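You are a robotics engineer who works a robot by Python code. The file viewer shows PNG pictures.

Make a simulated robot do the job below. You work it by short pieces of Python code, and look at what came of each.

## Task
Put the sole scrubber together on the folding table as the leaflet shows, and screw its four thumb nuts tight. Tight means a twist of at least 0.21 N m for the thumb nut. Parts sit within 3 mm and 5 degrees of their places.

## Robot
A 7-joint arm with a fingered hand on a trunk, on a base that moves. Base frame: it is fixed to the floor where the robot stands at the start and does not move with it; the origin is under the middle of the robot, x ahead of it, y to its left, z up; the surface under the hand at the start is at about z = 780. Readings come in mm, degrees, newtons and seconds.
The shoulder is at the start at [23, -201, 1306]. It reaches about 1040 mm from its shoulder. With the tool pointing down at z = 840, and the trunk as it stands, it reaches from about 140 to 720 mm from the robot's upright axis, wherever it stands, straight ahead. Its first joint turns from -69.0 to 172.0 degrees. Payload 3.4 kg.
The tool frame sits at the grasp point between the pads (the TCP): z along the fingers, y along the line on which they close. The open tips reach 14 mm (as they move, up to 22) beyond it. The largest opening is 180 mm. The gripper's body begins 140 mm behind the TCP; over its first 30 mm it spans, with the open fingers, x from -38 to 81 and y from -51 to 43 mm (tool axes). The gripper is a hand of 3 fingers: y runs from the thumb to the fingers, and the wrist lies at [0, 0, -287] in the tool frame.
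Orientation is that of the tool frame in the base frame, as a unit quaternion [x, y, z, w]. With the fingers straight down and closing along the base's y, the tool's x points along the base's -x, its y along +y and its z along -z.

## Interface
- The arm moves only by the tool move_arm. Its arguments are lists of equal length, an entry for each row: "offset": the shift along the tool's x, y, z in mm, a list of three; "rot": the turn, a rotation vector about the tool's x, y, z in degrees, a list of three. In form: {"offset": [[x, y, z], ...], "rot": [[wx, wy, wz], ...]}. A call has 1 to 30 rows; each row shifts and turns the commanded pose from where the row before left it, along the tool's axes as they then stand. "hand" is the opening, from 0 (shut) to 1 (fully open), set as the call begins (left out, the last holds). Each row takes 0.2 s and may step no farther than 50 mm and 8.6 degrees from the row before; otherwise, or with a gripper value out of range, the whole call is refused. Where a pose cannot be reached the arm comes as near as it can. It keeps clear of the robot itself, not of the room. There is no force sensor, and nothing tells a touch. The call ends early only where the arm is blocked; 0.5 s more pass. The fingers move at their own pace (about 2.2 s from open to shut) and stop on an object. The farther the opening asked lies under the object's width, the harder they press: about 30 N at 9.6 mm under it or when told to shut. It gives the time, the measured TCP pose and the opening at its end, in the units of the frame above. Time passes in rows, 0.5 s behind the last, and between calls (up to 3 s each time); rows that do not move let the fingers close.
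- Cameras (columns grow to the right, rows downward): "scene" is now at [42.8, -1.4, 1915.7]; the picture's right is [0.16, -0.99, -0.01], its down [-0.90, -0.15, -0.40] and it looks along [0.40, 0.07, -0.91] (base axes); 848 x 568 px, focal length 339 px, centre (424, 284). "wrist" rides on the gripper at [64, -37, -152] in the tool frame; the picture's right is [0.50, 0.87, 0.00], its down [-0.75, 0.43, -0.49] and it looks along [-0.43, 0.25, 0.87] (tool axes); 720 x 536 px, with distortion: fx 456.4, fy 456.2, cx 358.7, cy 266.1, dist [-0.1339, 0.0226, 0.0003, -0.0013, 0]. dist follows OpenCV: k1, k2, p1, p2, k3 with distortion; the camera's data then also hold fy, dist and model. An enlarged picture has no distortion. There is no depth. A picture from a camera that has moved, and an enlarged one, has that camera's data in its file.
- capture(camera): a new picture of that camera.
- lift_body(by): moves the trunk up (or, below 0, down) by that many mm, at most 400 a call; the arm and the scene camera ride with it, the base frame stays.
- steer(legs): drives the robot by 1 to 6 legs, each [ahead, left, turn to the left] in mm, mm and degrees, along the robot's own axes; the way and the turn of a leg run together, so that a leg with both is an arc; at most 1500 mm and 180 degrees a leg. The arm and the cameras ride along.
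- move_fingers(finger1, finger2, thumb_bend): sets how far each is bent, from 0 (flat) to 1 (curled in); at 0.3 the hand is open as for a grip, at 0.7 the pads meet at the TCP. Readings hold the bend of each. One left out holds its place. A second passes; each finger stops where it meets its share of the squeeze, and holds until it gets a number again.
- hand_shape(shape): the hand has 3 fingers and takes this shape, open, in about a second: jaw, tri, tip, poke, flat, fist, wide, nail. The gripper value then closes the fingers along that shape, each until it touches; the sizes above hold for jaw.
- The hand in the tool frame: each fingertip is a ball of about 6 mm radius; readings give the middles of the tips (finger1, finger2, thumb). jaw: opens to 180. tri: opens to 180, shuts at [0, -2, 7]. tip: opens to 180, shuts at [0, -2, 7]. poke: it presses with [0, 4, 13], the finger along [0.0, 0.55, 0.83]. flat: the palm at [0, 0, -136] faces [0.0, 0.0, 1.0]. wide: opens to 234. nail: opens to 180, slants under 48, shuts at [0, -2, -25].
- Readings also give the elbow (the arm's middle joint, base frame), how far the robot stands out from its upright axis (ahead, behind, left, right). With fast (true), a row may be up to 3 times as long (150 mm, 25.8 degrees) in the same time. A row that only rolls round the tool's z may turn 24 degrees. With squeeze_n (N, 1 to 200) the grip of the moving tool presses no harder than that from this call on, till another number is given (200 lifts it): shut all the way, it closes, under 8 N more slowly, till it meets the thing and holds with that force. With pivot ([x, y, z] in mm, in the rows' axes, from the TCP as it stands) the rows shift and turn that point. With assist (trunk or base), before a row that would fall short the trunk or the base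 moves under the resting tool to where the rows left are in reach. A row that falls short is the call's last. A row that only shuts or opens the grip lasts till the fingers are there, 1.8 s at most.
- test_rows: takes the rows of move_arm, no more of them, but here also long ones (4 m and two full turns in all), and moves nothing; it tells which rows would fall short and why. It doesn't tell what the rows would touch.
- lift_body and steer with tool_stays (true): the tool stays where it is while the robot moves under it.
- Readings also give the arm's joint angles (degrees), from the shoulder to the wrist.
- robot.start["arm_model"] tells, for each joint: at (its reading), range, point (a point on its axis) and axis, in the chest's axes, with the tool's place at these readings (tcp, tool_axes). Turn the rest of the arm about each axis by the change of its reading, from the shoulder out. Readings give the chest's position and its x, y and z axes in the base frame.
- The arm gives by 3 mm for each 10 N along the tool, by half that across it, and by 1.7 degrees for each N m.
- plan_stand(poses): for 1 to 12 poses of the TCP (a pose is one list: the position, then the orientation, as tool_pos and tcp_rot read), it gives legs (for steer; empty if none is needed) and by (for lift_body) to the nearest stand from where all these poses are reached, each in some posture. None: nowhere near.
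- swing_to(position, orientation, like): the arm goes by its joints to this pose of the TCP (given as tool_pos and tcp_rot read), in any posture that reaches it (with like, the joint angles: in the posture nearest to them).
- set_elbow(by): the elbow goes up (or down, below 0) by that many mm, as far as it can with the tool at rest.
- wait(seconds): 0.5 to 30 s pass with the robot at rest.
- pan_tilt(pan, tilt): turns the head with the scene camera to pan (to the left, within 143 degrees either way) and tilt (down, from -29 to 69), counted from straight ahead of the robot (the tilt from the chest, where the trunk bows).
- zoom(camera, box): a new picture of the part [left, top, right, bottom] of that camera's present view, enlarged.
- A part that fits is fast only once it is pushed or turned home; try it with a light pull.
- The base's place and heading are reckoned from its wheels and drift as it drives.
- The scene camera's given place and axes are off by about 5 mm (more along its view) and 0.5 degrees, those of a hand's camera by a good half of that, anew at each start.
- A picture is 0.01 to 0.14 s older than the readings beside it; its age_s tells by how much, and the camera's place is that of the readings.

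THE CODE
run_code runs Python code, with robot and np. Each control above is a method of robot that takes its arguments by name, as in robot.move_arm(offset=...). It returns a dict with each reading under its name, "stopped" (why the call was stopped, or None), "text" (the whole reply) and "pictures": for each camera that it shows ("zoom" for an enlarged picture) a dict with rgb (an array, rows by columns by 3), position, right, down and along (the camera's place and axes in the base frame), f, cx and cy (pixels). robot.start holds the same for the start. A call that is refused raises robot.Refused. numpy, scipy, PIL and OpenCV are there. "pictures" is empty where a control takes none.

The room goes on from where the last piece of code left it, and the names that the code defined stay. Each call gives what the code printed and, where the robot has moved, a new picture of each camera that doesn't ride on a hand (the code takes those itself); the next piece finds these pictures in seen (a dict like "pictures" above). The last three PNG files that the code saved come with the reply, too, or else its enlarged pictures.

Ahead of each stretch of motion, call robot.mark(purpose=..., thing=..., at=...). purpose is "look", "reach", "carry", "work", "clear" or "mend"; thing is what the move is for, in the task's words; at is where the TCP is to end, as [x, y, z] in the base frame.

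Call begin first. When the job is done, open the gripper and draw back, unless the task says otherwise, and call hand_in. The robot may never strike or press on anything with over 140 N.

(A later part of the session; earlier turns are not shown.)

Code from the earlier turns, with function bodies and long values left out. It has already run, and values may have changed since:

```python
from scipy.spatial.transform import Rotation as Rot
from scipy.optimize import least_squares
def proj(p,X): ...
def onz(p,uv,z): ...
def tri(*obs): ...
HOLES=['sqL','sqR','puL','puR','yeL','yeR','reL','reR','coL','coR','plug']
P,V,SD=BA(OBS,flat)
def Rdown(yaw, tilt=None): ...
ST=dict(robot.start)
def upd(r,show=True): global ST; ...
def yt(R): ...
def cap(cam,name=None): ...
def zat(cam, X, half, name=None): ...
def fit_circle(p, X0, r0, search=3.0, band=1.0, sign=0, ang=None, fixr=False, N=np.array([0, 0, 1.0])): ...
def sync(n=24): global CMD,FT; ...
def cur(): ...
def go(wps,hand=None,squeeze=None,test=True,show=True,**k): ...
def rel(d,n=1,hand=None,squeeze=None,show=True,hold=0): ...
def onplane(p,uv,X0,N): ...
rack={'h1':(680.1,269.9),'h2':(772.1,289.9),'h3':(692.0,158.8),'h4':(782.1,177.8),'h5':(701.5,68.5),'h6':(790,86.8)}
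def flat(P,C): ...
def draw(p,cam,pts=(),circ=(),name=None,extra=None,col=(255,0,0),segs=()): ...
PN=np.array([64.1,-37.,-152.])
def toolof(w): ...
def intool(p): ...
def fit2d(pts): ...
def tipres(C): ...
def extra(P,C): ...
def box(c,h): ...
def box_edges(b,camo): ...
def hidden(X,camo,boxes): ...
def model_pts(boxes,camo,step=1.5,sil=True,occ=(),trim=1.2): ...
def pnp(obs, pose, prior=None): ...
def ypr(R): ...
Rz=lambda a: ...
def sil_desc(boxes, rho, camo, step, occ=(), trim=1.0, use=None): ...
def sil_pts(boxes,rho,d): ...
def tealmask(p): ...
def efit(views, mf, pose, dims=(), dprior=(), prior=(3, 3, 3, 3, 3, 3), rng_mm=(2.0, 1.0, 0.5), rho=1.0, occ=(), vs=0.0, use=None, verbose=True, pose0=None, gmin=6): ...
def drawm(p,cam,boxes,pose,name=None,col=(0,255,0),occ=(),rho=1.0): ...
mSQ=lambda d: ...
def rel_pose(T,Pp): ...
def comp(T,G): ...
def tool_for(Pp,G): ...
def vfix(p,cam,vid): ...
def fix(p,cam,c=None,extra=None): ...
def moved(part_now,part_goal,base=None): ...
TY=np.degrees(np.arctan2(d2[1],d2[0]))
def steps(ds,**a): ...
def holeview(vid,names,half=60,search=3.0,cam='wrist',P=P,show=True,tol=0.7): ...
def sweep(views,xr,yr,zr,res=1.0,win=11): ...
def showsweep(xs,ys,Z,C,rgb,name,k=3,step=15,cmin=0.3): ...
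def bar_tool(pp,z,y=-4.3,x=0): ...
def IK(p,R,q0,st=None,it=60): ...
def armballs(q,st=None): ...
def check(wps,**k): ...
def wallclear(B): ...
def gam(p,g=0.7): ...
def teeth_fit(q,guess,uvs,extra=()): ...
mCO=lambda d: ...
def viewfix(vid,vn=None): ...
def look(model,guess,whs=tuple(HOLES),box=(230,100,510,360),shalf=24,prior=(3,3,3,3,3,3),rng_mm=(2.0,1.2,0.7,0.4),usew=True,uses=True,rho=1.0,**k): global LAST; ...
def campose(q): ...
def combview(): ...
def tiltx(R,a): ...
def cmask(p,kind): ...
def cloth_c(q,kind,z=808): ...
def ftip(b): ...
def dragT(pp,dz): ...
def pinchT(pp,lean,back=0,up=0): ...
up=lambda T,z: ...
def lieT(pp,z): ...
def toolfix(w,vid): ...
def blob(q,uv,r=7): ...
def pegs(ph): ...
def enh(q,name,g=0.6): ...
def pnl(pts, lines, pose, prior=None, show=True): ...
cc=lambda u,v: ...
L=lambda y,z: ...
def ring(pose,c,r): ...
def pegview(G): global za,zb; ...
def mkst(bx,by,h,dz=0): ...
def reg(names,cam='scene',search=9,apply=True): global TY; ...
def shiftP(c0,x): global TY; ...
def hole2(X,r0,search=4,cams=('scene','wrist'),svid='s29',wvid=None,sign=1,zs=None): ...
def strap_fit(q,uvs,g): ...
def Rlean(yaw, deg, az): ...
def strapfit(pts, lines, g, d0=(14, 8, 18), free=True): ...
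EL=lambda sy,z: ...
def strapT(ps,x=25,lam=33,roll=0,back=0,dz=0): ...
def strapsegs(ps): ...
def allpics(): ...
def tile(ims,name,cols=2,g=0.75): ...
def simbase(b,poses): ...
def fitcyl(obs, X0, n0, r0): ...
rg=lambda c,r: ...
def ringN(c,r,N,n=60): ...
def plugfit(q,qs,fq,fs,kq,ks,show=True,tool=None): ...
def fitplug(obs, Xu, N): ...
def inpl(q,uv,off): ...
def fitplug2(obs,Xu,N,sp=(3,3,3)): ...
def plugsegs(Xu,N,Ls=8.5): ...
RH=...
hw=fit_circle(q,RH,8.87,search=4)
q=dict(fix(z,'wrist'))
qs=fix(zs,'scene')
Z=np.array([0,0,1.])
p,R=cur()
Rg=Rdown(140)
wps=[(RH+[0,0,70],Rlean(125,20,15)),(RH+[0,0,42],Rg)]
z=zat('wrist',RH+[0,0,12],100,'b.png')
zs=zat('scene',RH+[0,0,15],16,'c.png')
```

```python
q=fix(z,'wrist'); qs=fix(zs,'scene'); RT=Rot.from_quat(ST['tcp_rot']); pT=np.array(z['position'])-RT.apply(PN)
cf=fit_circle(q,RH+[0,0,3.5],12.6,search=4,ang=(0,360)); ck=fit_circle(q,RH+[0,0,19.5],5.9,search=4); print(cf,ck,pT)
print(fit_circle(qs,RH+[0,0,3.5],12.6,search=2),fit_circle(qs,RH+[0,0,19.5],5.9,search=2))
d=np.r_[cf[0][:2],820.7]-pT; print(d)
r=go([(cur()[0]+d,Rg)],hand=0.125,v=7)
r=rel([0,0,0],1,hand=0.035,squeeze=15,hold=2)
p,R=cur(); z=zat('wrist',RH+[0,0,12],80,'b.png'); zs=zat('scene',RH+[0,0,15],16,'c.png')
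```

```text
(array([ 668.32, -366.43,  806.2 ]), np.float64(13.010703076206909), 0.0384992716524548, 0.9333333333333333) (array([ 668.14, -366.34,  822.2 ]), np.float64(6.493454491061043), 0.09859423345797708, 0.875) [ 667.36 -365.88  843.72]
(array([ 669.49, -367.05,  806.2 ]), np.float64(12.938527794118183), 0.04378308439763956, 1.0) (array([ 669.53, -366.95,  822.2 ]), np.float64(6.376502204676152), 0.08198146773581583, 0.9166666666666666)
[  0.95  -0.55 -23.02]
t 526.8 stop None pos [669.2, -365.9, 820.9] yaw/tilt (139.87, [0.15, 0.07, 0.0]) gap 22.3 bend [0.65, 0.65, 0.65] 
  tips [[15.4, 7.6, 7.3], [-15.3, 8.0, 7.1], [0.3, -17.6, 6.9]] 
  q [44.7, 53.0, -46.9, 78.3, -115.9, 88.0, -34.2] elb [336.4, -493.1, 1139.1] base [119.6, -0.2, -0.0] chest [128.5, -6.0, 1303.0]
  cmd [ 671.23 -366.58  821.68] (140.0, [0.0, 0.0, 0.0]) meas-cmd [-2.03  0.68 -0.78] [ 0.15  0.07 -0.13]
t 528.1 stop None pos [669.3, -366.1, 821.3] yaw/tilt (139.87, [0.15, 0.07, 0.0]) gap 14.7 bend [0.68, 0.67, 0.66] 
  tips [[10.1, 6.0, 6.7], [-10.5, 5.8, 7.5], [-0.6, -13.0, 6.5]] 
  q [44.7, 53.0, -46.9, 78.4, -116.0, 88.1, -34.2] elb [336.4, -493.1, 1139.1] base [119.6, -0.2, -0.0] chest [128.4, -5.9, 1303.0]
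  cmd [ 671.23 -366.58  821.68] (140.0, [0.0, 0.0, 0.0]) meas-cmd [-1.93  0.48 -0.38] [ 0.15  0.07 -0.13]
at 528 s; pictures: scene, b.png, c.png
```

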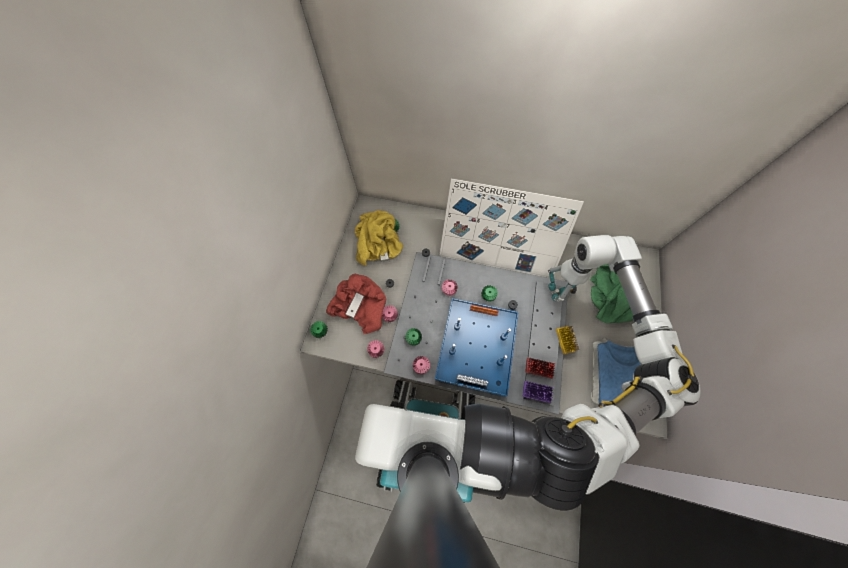

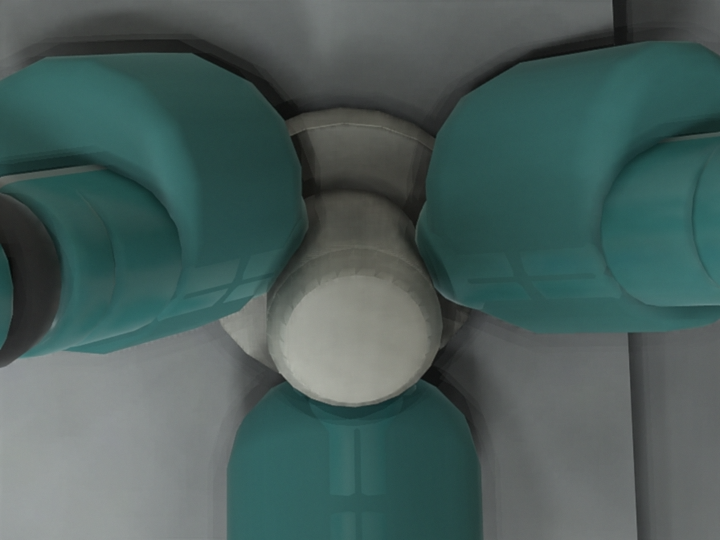

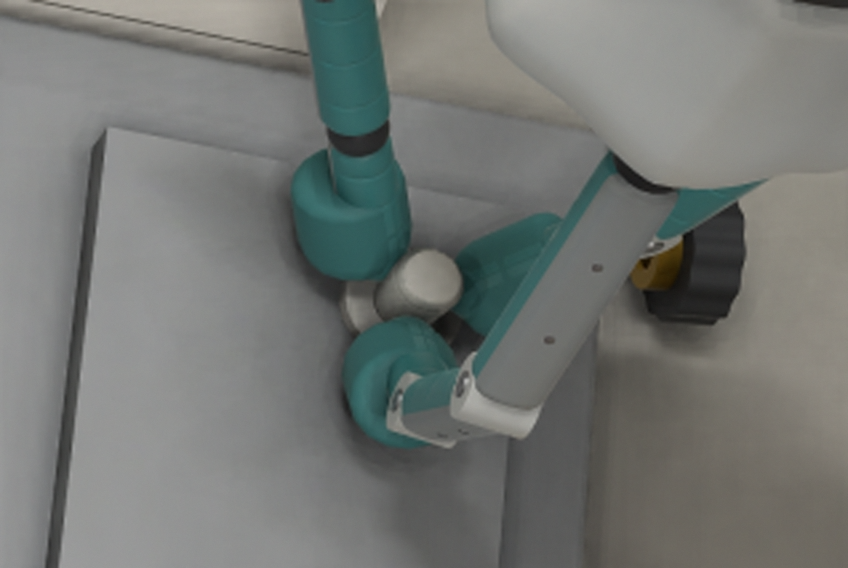

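```python
H=P['plug']; print(H)
wps=[([668,-364,880],Rg),([560,-320,945],Rg),([H[0],H[1],950],Rg),([H[0],H[1],856],Rg)]
check(wps,blend=30)
robot.mark(purpose='carry',thing='white plug',at=[round(H[0]),round(H[1]),824])
r=go(wps,blend=30)
w=cap('wrist','a.png'); z=zat('wrist',H+[0,0,22],130,'b.png'); zs=zat('scene',H+[0,0,25],20,'c.png')
```

```text
[ 328.87 -193.52  806.43]
rows 16 q end [  30.   65.  -59.  144. -124.   92.   22.] err 3.5 clear {'right': (87, 'elbow'), 'left': (600, 'wrist'), 'far': (171, 'cam'), 'table': (183, 'hand')} | would fall short: row 12 (row 12: joint 4 at its end (1 is at the shoulder); short by 28.0 mm and 0.0 degrees; another posture of the arm reaches the last pose; with assist the robot looks for a place from which the rows are in reach)
NOT MOVED: would fall short: row 12 (row 12: joint 4 at its end (1 is at the shoulder); short by 28.0 mm and 0.0 degrees; another posture of the arm reaches the last pose; with assist the robot looks for a place from which the rows are in reach)
fingertips at the last pose, as now bent (base frame): [[331.0, -205.0, 848.0], [316.0, -191.0, 848.0], [336.0, -184.0, 849.0]]
Traceback (most recent call last):
  File "code250", line 5, in <module>
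    r=go(wps,blend=30)
  File "code18", line 29, in go
    if 'every row' not in t['text']: print('NOT MOVED:',t['text']); raise RuntimeError('reach')
                                                                    ^^^^^^^^^^^^^^^^^^^^^^^^^^^
RuntimeError: reach
at 528 s; pictures: scene
```

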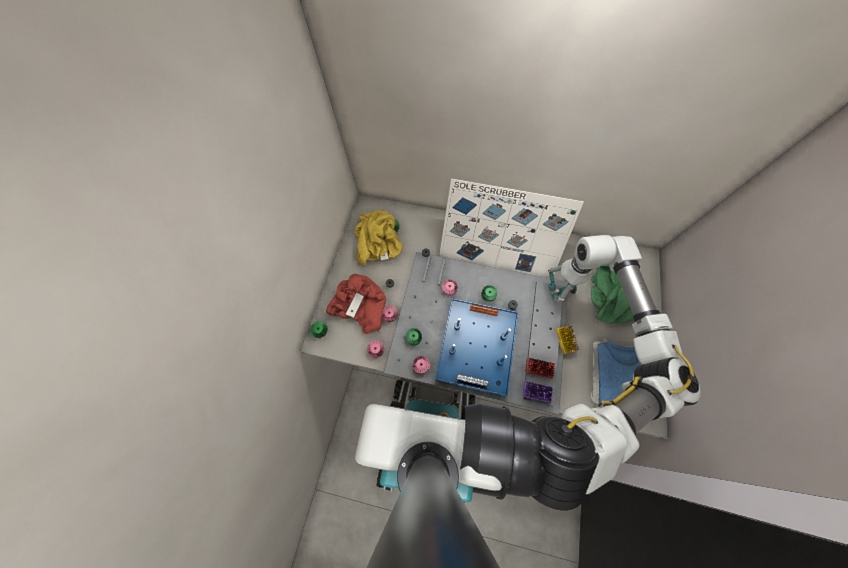

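```python
r=rel([0,0,14],2,show=False)
r=upd(robot.lift_body(by=115)); sync()
wps=[([H[0],H[1],945],Rg),([H[0],H[1],856],Rg)]
check(wps,blend=30)
```

```text
t 530.9 stop None pos [669.6, -366.5, 949.0] yaw/tilt (139.76, [0.04, 0.11, 0.0]) gap 14.8 bend [0.68, 0.67, 0.66] 
  tips [[8.6, 6.6, 6.8], [-10.5, 5.8, 7.5], [-0.7, -12.2, 6.2]] 
  q [49.9, 54.9, -54.8, 78.0, -111.6, 86.1, -32.9] elb [337.0, -498.1, 1275.0] base [119.6, -0.2, -0.0] chest [124.9, -6.2, 1418.0]
CMD [ 670.02 -367.    950.03] (139.95, [-0.0, 0.01, 0.0]) res 0.28 FT [[9.0, 7.1, 7.0], [-11.1, 6.0, 7.0], [-0.1, -12.0, 6.1]]
rows 14 q end [  23.   62.  -68.  131. -138.   80.   17.] err 0.2 clear {'right': (95, 'elbow'), 'left': (600, 'wrist'), 'far': (185, 'cam'), 'table': (200, 'hand')} | every row is in reach
at 531 s; pictures: scene
```

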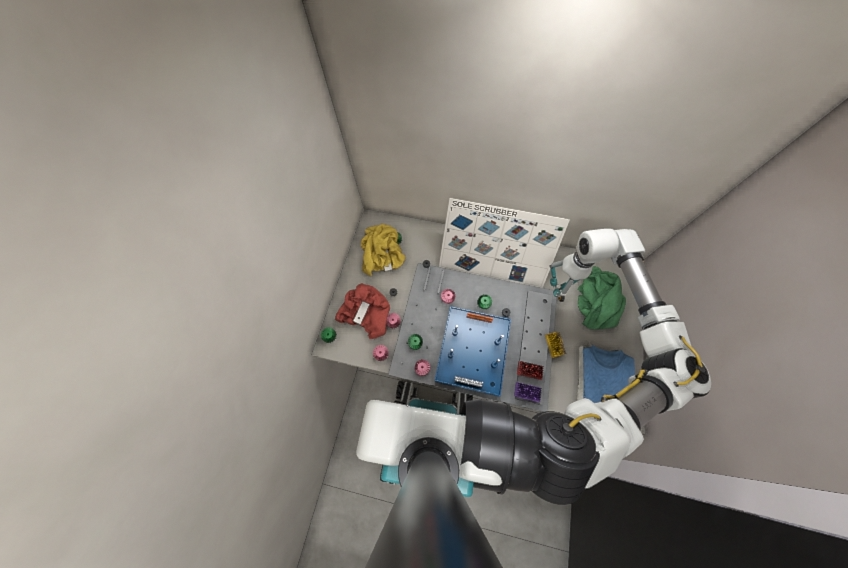

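```python
wps=[([H[0],H[1],952],Rg),([H[0],H[1],856],Rg)]
r=go(wps,blend=25)
w=cap('wrist','a.png'); z=zat('wrist',H+[0,0,22],130,'b.png'); zs=zat('scene',H+[0,0,25],20,'c.png')
```

```text
t 534.2 stop None pos [328.3, -195.4, 857.2] yaw/tilt (140.01, [0.01, 0.36, 0.0]) gap 14.8 bend [0.67, 0.67, 0.66] 
  tips [[9.2, 8.5, 7.0], [-10.5, 5.8, 7.5], [-0.7, -12.2, 6.2]] 
  q [22.9, 61.8, -67.9, 130.4, -137.3, 80.0, 17.1] elb [235.0, -525.4, 1232.4] base [119.6, -0.2, -0.0] chest [122.3, -6.0, 1418.8]
  cmd [ 328.87 -193.52  856.  ] (140.0, [0.0, 0.0, 0.0]) meas-cmd [-0.57 -1.88  1.2 ] [0.01 0.36 0.01]
at 534 s; pictures: scene, a.png, b.png, c.png
```

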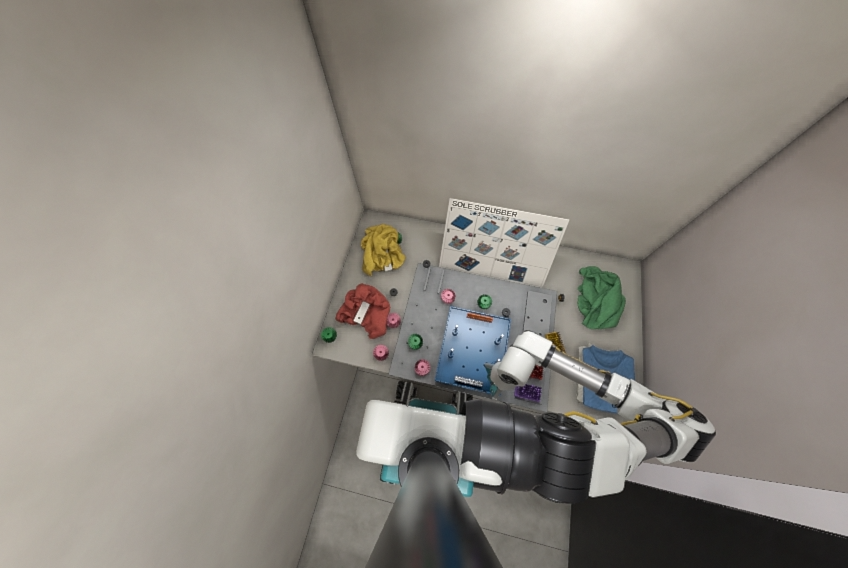

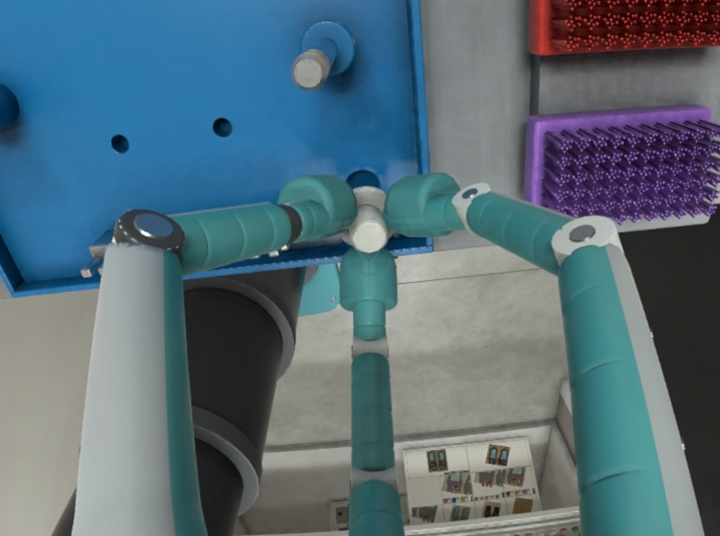

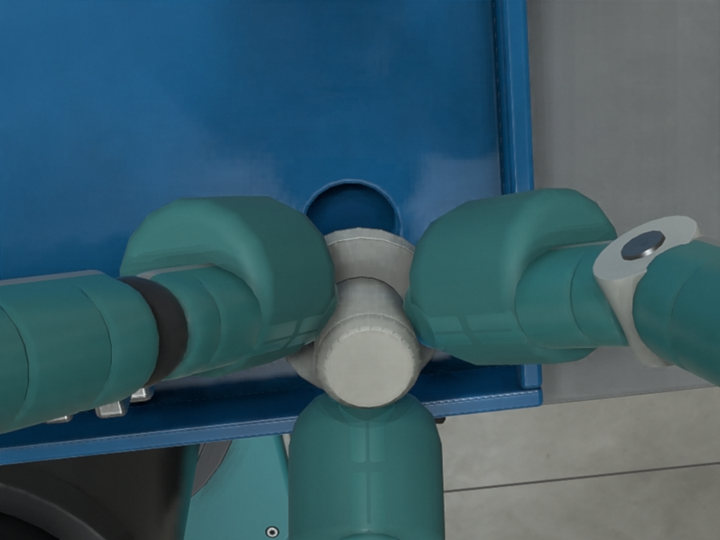

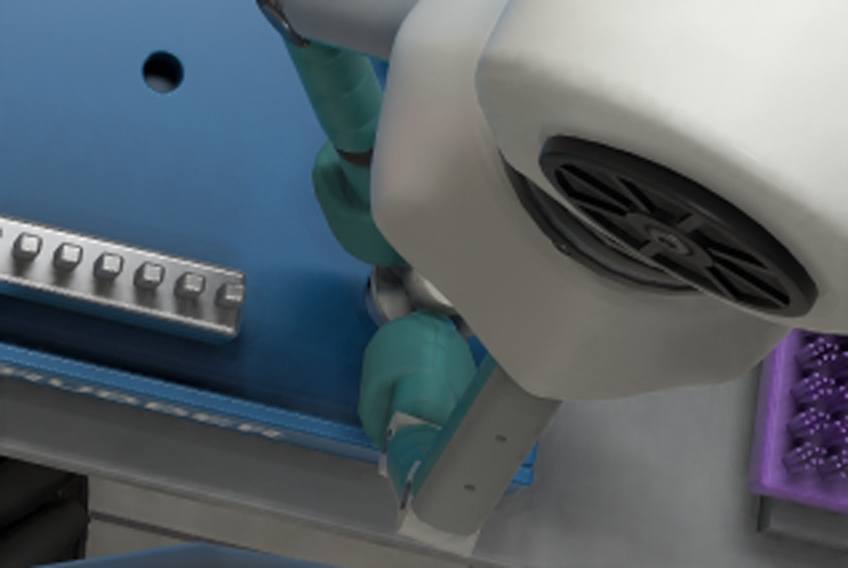

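```python
z=zat('wrist',H+[0,0,22],75); q=fix(z,'wrist'); RT=toolof(w)[1]; pT=np.array(z['position'])-RT.apply(PN)
hh=fit_circle(q,H,8.4,search=4,ang=(-75,75),fixr=False); print('hole',hh)
for n_ in('reL','reR'):
    c=fit_circle(fix(zat('wrist',P[n_],40),'wrist'),P[n_],4.3,search=4); print(n_,c[0]-P[n_],c[1:])
print('tool',pT)
draw(q,None,segs=[ringN(hh[0],hh[1],Z)],name='b.png');
```

```text
hole (array([ 328.97, -192.55,  806.43]), np.float64(8.183636921441629), 0.037007768426860245, 0.9833333333333333)
reL [-0.3   1.55  0.  ] (np.float64(4.4647146947878875), 0.03407419990654426, 0.9861111111111112)
reR [-0.21  1.26  0.  ] (np.float64(4.483941589084386), 0.033036157678044936, 1.0)
tool [ 327.23 -194.36  857.19]
at 534 s; pictures: b.png
```

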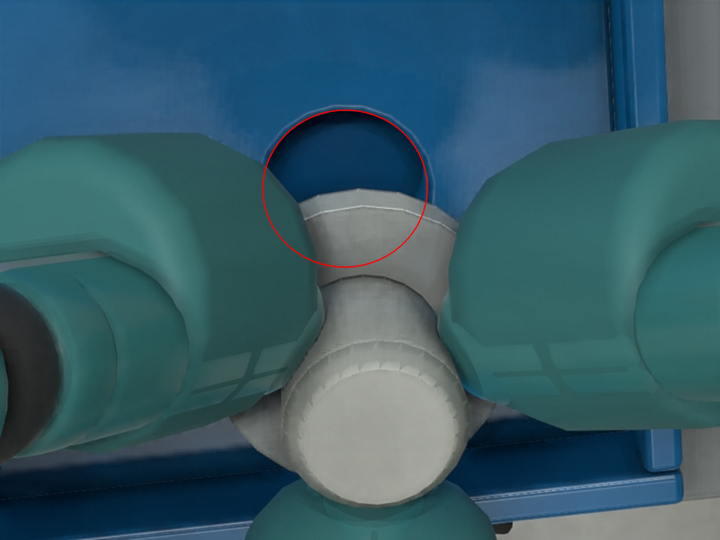

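```python
zf=pT[2]-14.7
def fitring(q,uvs,zz,r0):
    X=np.array([onz(q,u,zz) for u in uvs]); so=least_squares(lambda x:np.r_[np.linalg.norm(X[:,:2]-x[:2],axis=1)-x[2],(x[2]-r0)*0.5],np.r_[X.mean(0)[:2],r0]); return np.r_[so.x[:2],zz],so.x[2],so.fun.round(2)
cf=fitring(q,((304,217),(335,209),(370,207),(410,212),(452,232),(232,420),(252,447),(290,470),(494,405),(480,428)),zf,13.0); print(cf)
ck=fit_circle(q,np.r_[cf[0][:2],zf+16],6.45,search=3); print(ck)
draw(q,None,segs=[ringN(cf[0],cf[1],Z),ringN(ck[0],ck[1],Z)],name='b.png');
```

```text
(array([ 327.63, -193.07,  842.49]), np.float64(12.930915150730018), array([-0.07, -0.08, -0.07,  0.12,  0.15, -0.11,  0.16,  0.03, -0.12, -0.02, -0.03]))
(array([ 327.4 , -194.12,  858.49]), np.float64(6.235805694807279), 0.06072177888244368, 0.9861111111111112)
at 534 s; pictures: b.png
```

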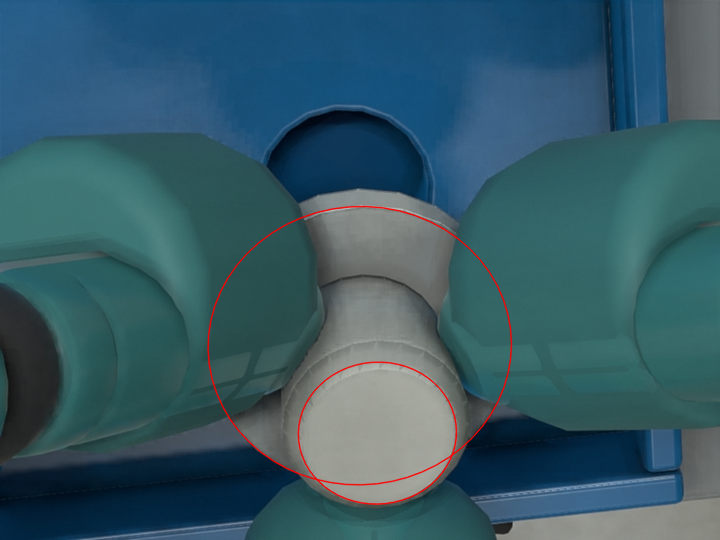

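```python
Ng=ck[0]-cf[0]; Ng/=np.linalg.norm(Ng); Se=cf[0]-12*Ng
ax=np.cross(Ng,Z); dR=Rot.from_rotvec(ax/np.linalg.norm(ax)*np.arcsin(np.linalg.norm(ax))*0.85)
tg=np.array([328.8,-192.55,806.43])
p,R=cur(); p1=p+(tg+[0,0,3]+dR.apply(pT-Se)-pT); R1=dR*R; print(p1,yt(R1))
r=go([(p1,R1),(p1-[0,0,5.5],R1)],v=6,blend=0)
z=zat('wrist',H+[0,0,12],75,'b.png'); zs=zat('scene',H+[0,0,15],16,'c.png')
```

```text
[ 330.2  -192.3   834.99] (140.0, [-3.17, 0.71, 0.0])
t 535.8 stop None pos [329.1, -192.6, 831.5] yaw/tilt (139.98, [-3.38, 1.11, 0.0]) gap 15.1 bend [0.67, 0.67, 0.66] 
  tips [[10.2, 7.7, 7.1], [-10.5, 6.8, 6.9], [-0.7, -12.2, 6.2]] 
  q [22.6, 57.2, -69.4, 126.5, -140.5, 83.5, 17.6] elb [244.7, -505.8, 1208.2] base [119.6, -0.2, -0.0] chest [122.1, -6.0, 1418.9]
  cmd [ 330.2  -192.3   829.49] (140.0, [-3.17, 0.71, 0.0]) meas-cmd [-1.1  -0.3   2.01] [-0.21  0.4  -0.03]
at 536 s; pictures: scene, b.png, c.png
```

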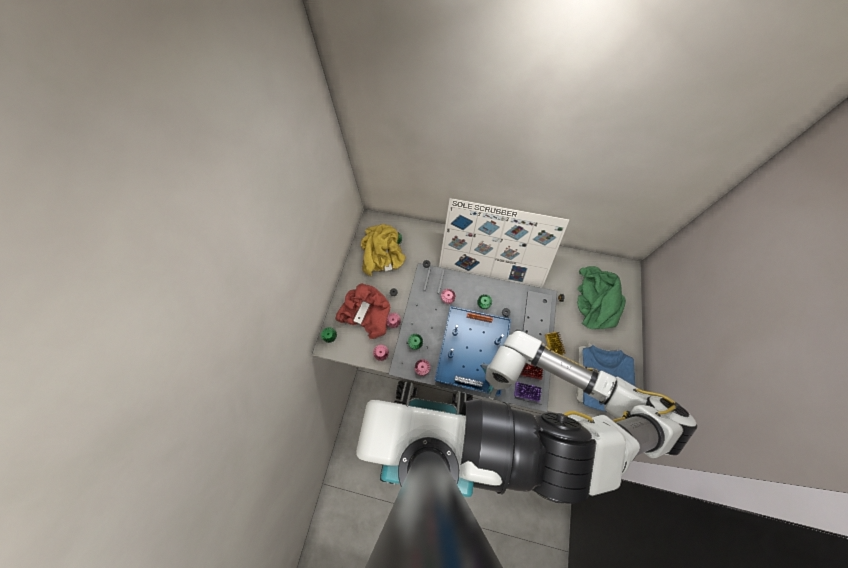

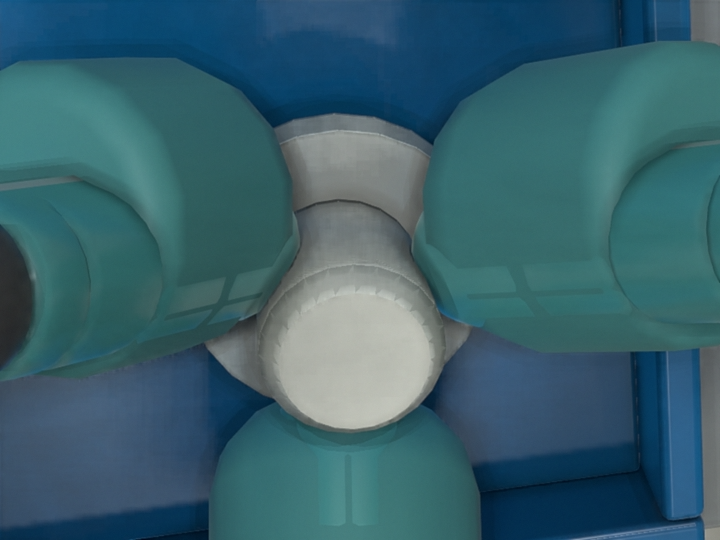

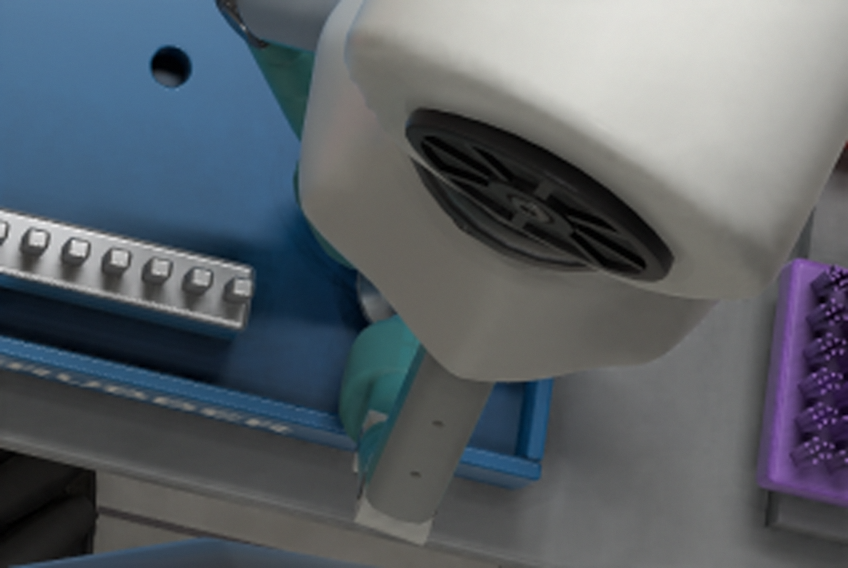

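```python
robot.mark(purpose='work',thing='white plug',at=[329,-193,826])
r=rel([0,0,-4],3)
z=zat('wrist',H+[0,0,12],75,'b.png'); q=fix(z,'wrist'); 
c=fit_circle(fix(zat('wrist',P['reR'],40),'wrist'),P['reR'],4.4,search=4); dd=c[0]-P['reR']; print(dd)
for zz in (810,812,814,816): print(zz,fit_circle(q,np.r_[(H+dd)[:2],zz],13.0,search=2,ang=(-30,12),fixr=True),fit_circle(q,np.r_[(H+dd)[:2],zz+16],6.3,search=2)[0]-H-dd)
```

```text
t 536.8 stop None pos [330.4, -192.7, 828.6] yaw/tilt (139.98, [-3.38, 1.11, 0.0]) gap 15.6 bend [0.67, 0.67, 0.66] 
  tips [[9.4, 9.6, 6.5], [-10.5, 6.8, 6.9], [0.4, -11.2, 5.4]] 
  q [22.6, 56.9, -69.5, 126.1, -140.6, 83.4, 17.4] elb [241.4, -506.5, 1207.9] base [119.6, -0.3, -0.0] chest [123.3, -5.2, 1418.9]
  cmd [ 330.2  -192.3   825.49] (140.0, [-3.17, 0.71, 0.0]) meas-cmd [ 0.2  -0.4   3.11] [-0.21  0.4  -0.03]
[0.1  1.89 0.  ]
810 (array([ 328.17, -191.74,  810.  ]), 13.0, 0.03532425060597642, 1.0) [-2.16 -0.6  19.57]
812 (array([ 328.93, -191.69,  812.  ]), 13.0, 0.036039891798261586, 1.0) [-2.   -0.19 21.57]
814 (array([ 329.68, -191.66,  814.  ]), 13.0, 0.03626477051913644, 1.0) [-0.97 -0.17 23.57]
816 (array([ 330.44, -191.6 ,  816.  ]), 13.0, 0.03466734539071091, 1.0) [ 0.05 -0.15 25.57]
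at 537 s; pictures: scene, b.png
```

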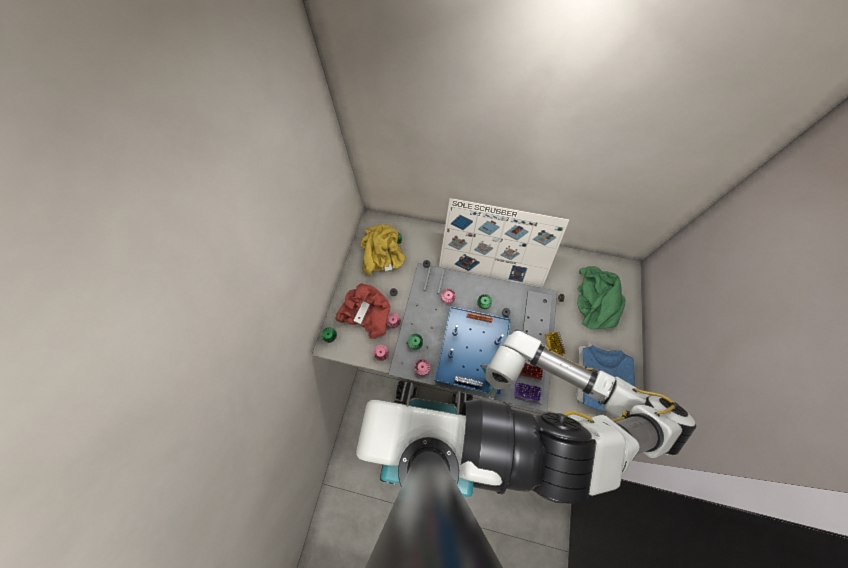

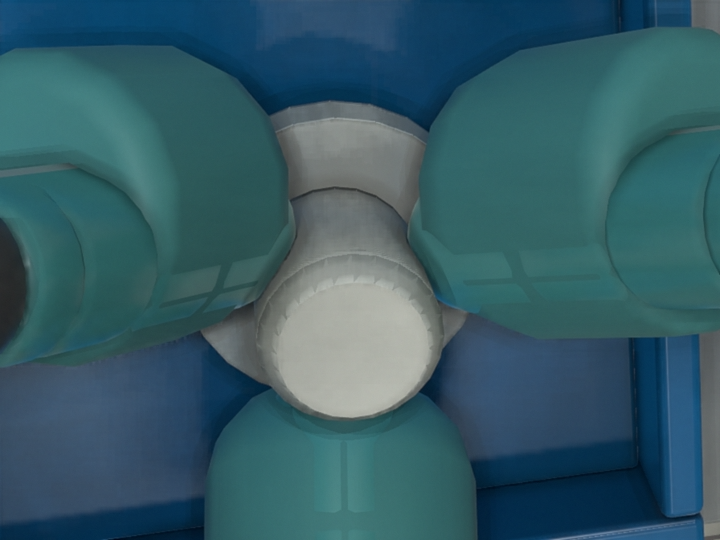

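```python
r=rel([0,0,2.5],1,show=False)
r=rel([0,0,0],1,hand=0.115,show=False)
p,R=cur(); Rv=Rdown(140)
r=go([([329.3,-192.2,848],Rv)],v=10,show=False)
z=zat('wrist',H+[0,0,18],75,'a.png'); q=fix(z,'wrist'); c=fit_circle(fix(zat('wrist',P['reR'],40),'wrist'),P['reR'],4.4,search=4); dd=c[0]-P['reR']
for zz in (826,829,832): print(zz,fit_circle(q,np.r_[(H+dd)[:2],zz],6.3,search=3)[0]-H-dd)
print(np.array(z['position'])-Rv.apply(PN)-H-dd)
r=rel([0,0,0],1,hand=0.0,squeeze=30)
z=zat('wrist',H+[0,0,18],75,'b.png')
```

```text
826 [-2.33  0.15 19.57]
829 [-1.02  0.03 22.57]
832 [ 0.29 -0.09 25.57]
[ 0.87  1.39 42.17]
t 541.3 stop None pos [329.6, -191.9, 848.7] yaw/tilt (139.87, [-0.11, 0.04, 0.0]) gap 0.3 bend [0.7, 0.7, 0.7] 
  tips [[5.3, 3.4, 7.3], [-4.2, 3.7, 6.9], [-0.7, -3.4, 6.4]] 
  q [22.4, 60.7, -68.1, 129.4, -138.5, 79.9, 17.1] elb [234.9, -520.4, 1224.3] base [119.6, -0.2, -0.0] chest [123.7, -5.9, 1418.3]
  cmd [ 329.3 -192.2  848. ] (140.0, [0.0, 0.0, 0.0]) meas-cmd [0.3 0.3 0.7] [-0.11  0.04 -0.13]
at 541 s; pictures: scene, a.png, b.png
```

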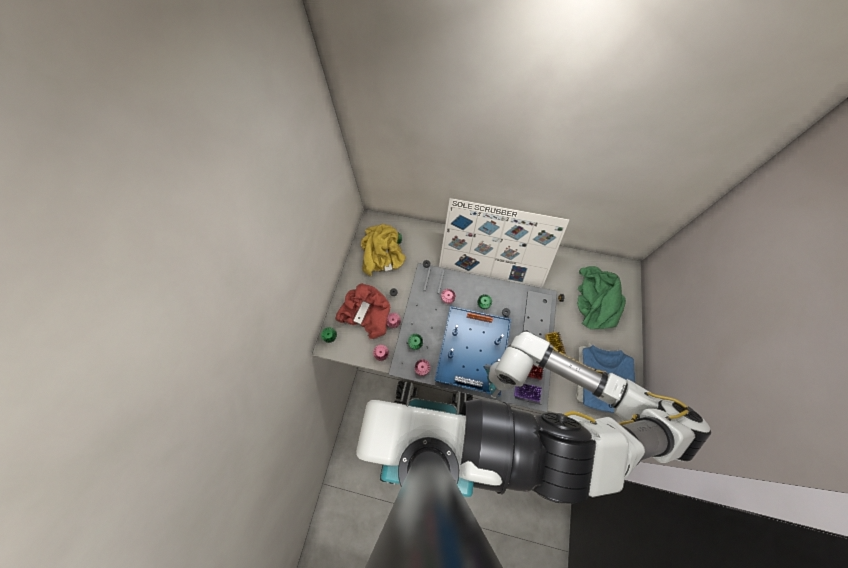

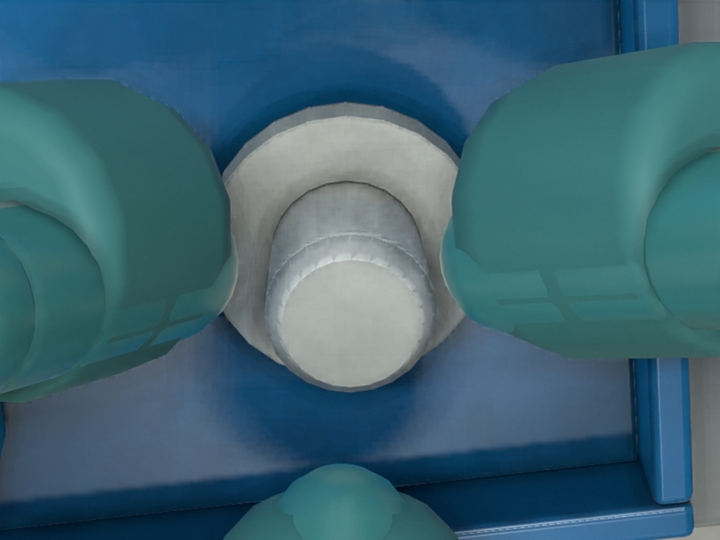

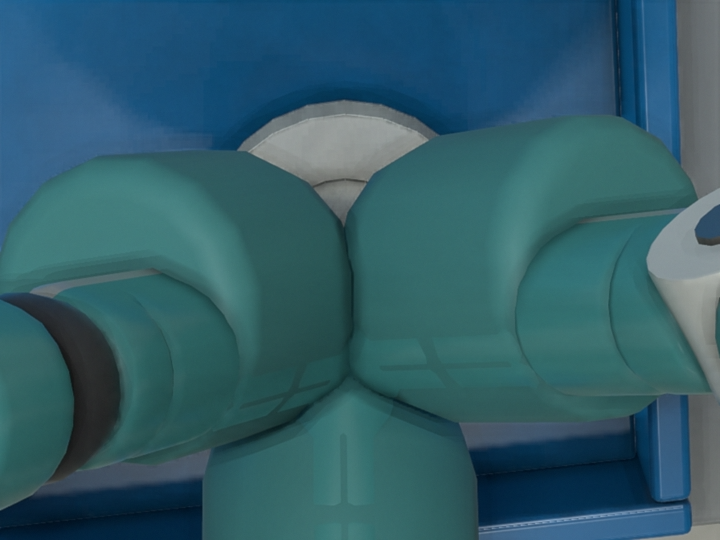

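```python
r=steps([[-0.8,-1.2,-2],[0,0,-2],[0,0,-2],[0,0,-2],[0,0,-2],[0,0,-2],[0,0,-2]])
def plugh():
    z=zat('wrist',H+[0,0,12],75,'b.png'); q=fix(z,'wrist'); c=fit_circle(fix(zat('wrist',P['reR'],40),'wrist'),P['reR'],4.4,search=4); dd=c[0]-P['reR']
    for zz in (806.4,808.4,810): print(zz,fit_circle(q,np.r_[(H+dd)[:2],zz],13.0,search=2.5,ang=(-30,12),fixr=True)[0]-H-dd)
    draw(q,None,segs=[ringN(H+dd,13,Z),ringN(H+dd+[0,0,3.6],13,Z)],name='b.png')
plugh()
```

```text
t 543.0 stop None pos [329.4, -193.3, 841.6] yaw/tilt (139.76, [-0.19, -0.18, -0.0]) gap 0.3 bend [0.7, 0.7, 0.72] 
  tips [[3.4, 4.1, 7.6], [-3.3, 5.4, 7.2], [-0.7, 0.4, 4.9]] 
  q [21.9, 60.6, -68.3, 128.5, -139.1, 78.9, 16.8] elb [234.7, -520.5, 1222.8] base [119.6, -0.3, -0.0] chest [122.0, -5.8, 1417.7]
  cmd [ 328.5 -193.4  834. ] (140.0, [0.0, 0.0, 0.0]) meas-cmd [0.9 0.1 7.6] [-0.19 -0.18 -0.24]
806.4 [-1.32 -0.09 -0.03]
808.4 [-0.65 -0.16  1.97]
810 [-0.12 -0.21  3.57]
at 543 s; pictures: scene, b.png
```

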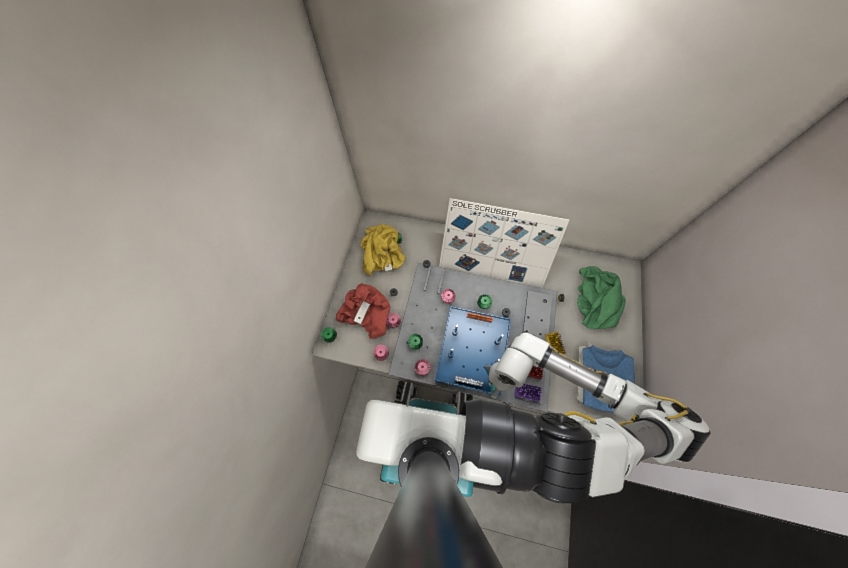

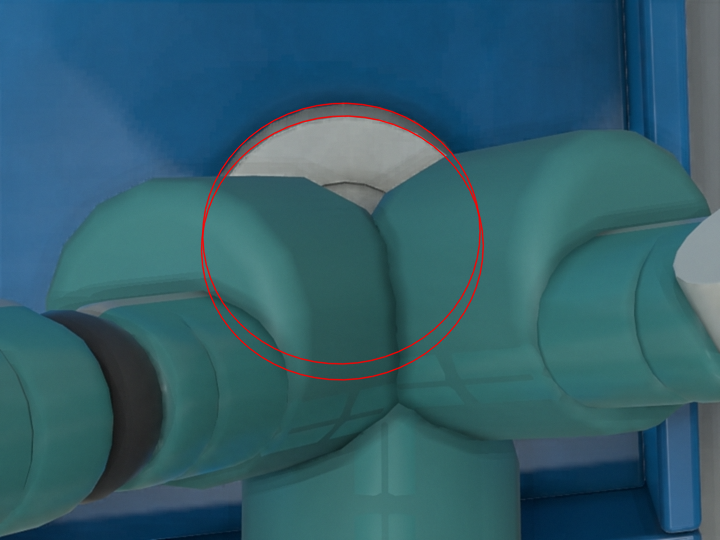

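```python
robot.mark(purpose='clear',thing='white plug',at=[335,-230,945])
Rb=Rdown(90+TY)
wps=[([328,-194,880],Rdown(140)),([328,-200,945],Rdown(135)),([370,-290,945],Rdown(110))]
check(wps,blend=20)
r=go(wps,hand=0.3,blend=20,vend=0.7,show=False)
z=zat('wrist',H+[0,0,12],60,'a.png')
robot.mark(purpose='reach',thing='red brush',at=[433,-335,822])
r=upd(robot.move_fingers(finger1=0.39,finger2=0.39,thumb_bend=1.0),False)
r=go([([433,-337,900],Rb)])
w=cap('wrist','b.png'); zs=zat('scene',[420,-340,820],50,'c.png')
```

```text
rows 9 q end [  26.   82.  -56.  133. -117.   74.   32.] err 0.1 clear {'right': (60, 'elbow'), 'left': (601, 'wrist'), 'far': (475, 'wrist'), 'table': (200, 'hand')} | every row is in reach
t 549.1 stop None pos [433.2, -336.7, 899.9] yaw/tilt (86.68, [0.09, 0.24, 0.0]) gap 66.5 bend [0.39, 0.39, 1.0] 
  tips [[65.2, 38.1, 8.1], [-65.4, 37.5, 6.8], [-0.1, 54.1, -38.3]] 
  q [25.1, 77.2, -56.2, 116.5, -115.5, 69.4, 43.4] elb [207.1, -567.4, 1329.6] base [119.6, -0.2, -0.0] chest [123.8, -8.0, 1421.8]
  cmd [ 433. -337.  900.] (86.47, [0.0, 0.0, 0.0]) meas-cmd [ 0.2  0.3 -0.1] [0.09 0.24 0.21]
at 549 s; pictures: scene, a.png, b.png, c.png
```

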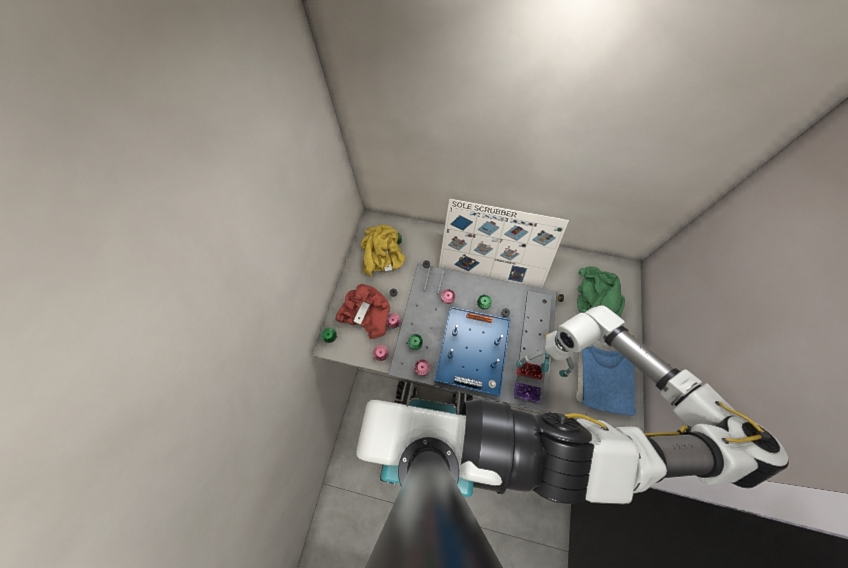

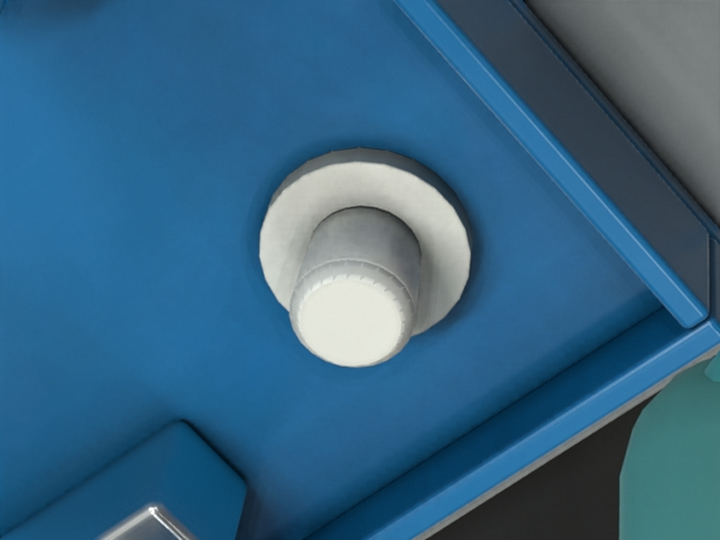

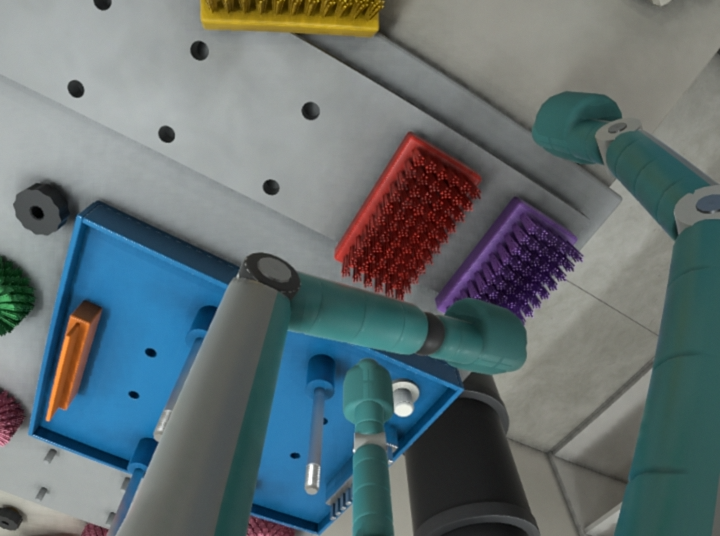

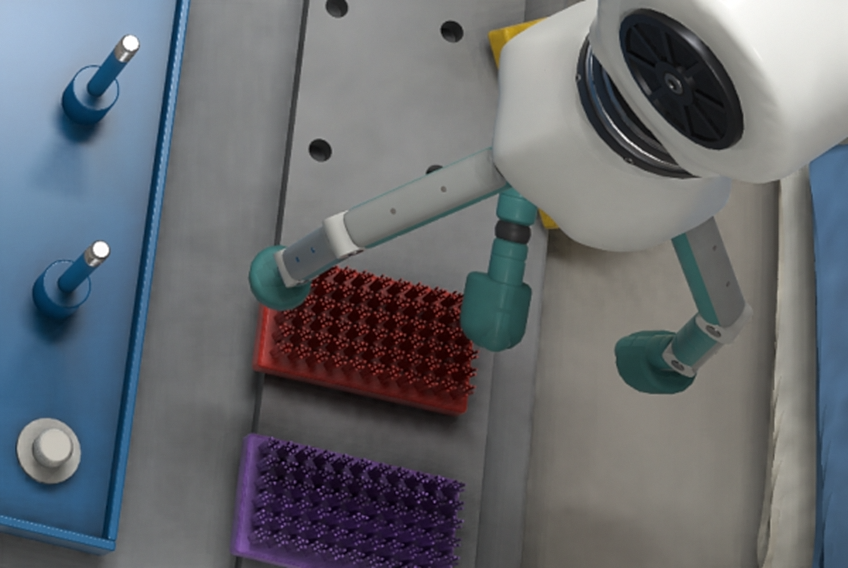

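```python
Xr=np.array([402,-320,812.]); z=zat('wrist',Xr,130,'a.png'); zs=zat('scene',Xr+[-30,0,0],28,'b.png')
```

```text
at 549 s; pictures: a.png, b.png
```

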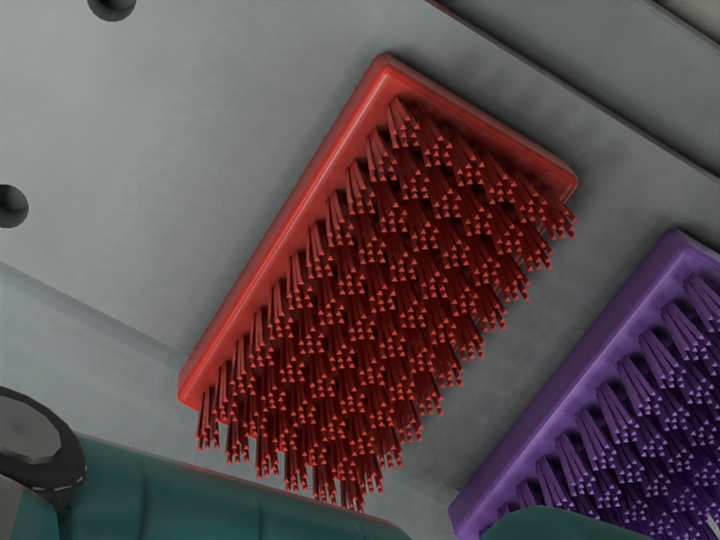

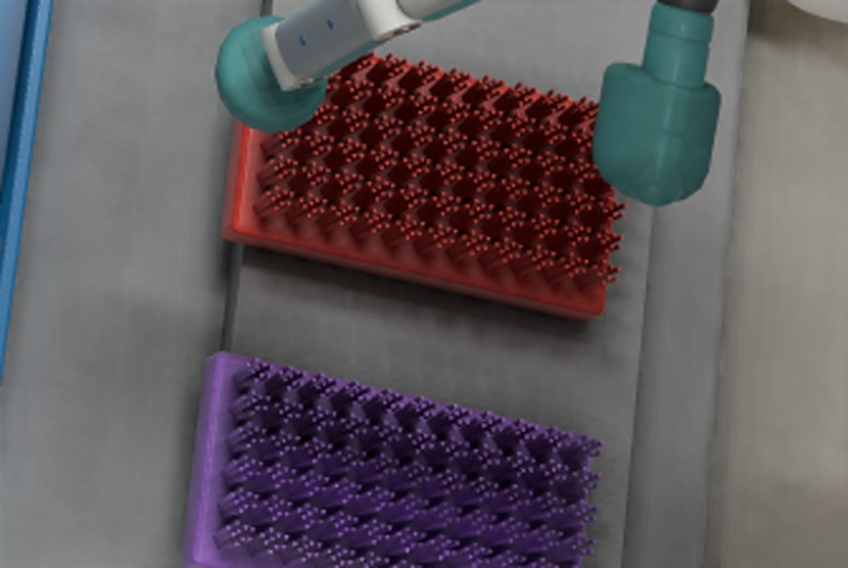

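```python
holeview('wR1',['h1','h2','h3','h4','h5','h6','puR','yeR','stFR','stNR'],show=False,search=4,tol=1.6); viewfix('wR1')
holeview('sR1',HOLES+list(rack)+['stFL','stFR','stNL','stNR'],cam='scene',show=False,search=4); viewfix('sR1')
q=vfix(z,'wrist','wR1'); qs=vfix(zs,'scene','sR1')
# part frame: x along base +y (long), y along base -x, z up
ob=[(q,(-1,-1,0),(384,52)),(q,(-1,-1,1),(386,68)),(q,(-1,1,1),(580,187)),(q,(1,-1,1),(178,402)),(q,(1,-1,0),(178,377)),(qs,(1,1,1),(234,233)),(qs,(1,1,0),(222,239)),(qs,(-1,1,1),(604,313)),(qs,(-1,1,0),(593,322))]
def res(x):
    R=Rot.from_euler('z',x[3],degrees=True)
    return np.concatenate([(proj(q_,x[:3]+R.apply(np.array(c)*x[4:7]))-uv)*np.linalg.norm(x[:3]-q_['position'])/q_['f'] for q_,c,uv in ob])
so=least_squares(res,[402,-320,802.7,90+TY,48,24,12]); print(so.x,so.fun.round(1))
xb=so.x; BR0=(xb[:3],Rot.from_euler('z',xb[3],degrees=True))
mf=lambda d:[box([0,0,d[2]/2],[d[0],d[1],d[2]/2])]
occ=[box([0,0,24],[46,22,12])]
pb,db=efit([(q,None,0.15,'w'),(qs,None,0.3,'s')],mf,BR0,dims=xb[4:7],dprior=(2,2,2),prior=(2,2,1,1,1,2),rng_mm=(1.2,0.7,0.4),rho=1.2,occ=occ,vs=0.2)
drawm(q,None,mf(db),pb,'a.png',occ=occ,rho=1.2); drawm(qs,None,mf(db),pb,'b.png',occ=occ,rho=1.2)
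print(tri((q,(572,228)),(qs,(606,270))))
```

```text
wR1 7 [ 0.29 -0.56 -0.45  0.03 -0.13 -0.08] maxres 0.8
sR1 15 [ 0.47  0.09  0.36  0.    0.01 -0.01] maxres 0.6
[ 396.91 -319.32  805.12   86.55   42.39   23.61   11.16] [-0.7  0.3  0.3 -0.2  0.6 -0.7 -0.1  0.1  0.3  0.4  0.1 -0.4  0.3 -0.1  0.1  0.5 -0.8 -0.1]
efit n [93, 93] med 0.09 pos [ 397.34 -319.47  805.47] (86.46, [0.02, -0.1, 0.0]) sd [0.18 0.25 0.66 0.5  0.92 0.12] dims [41.59 24.37 12.41] [0.21 0.2  1.15] views [-0.   -0.03  0.01  0.01  0.03  0.01]
(array([ 376.7 , -355.04,  836.34]), [0.8, 0.8])
at 549 s; pictures: a.png, b.png
```

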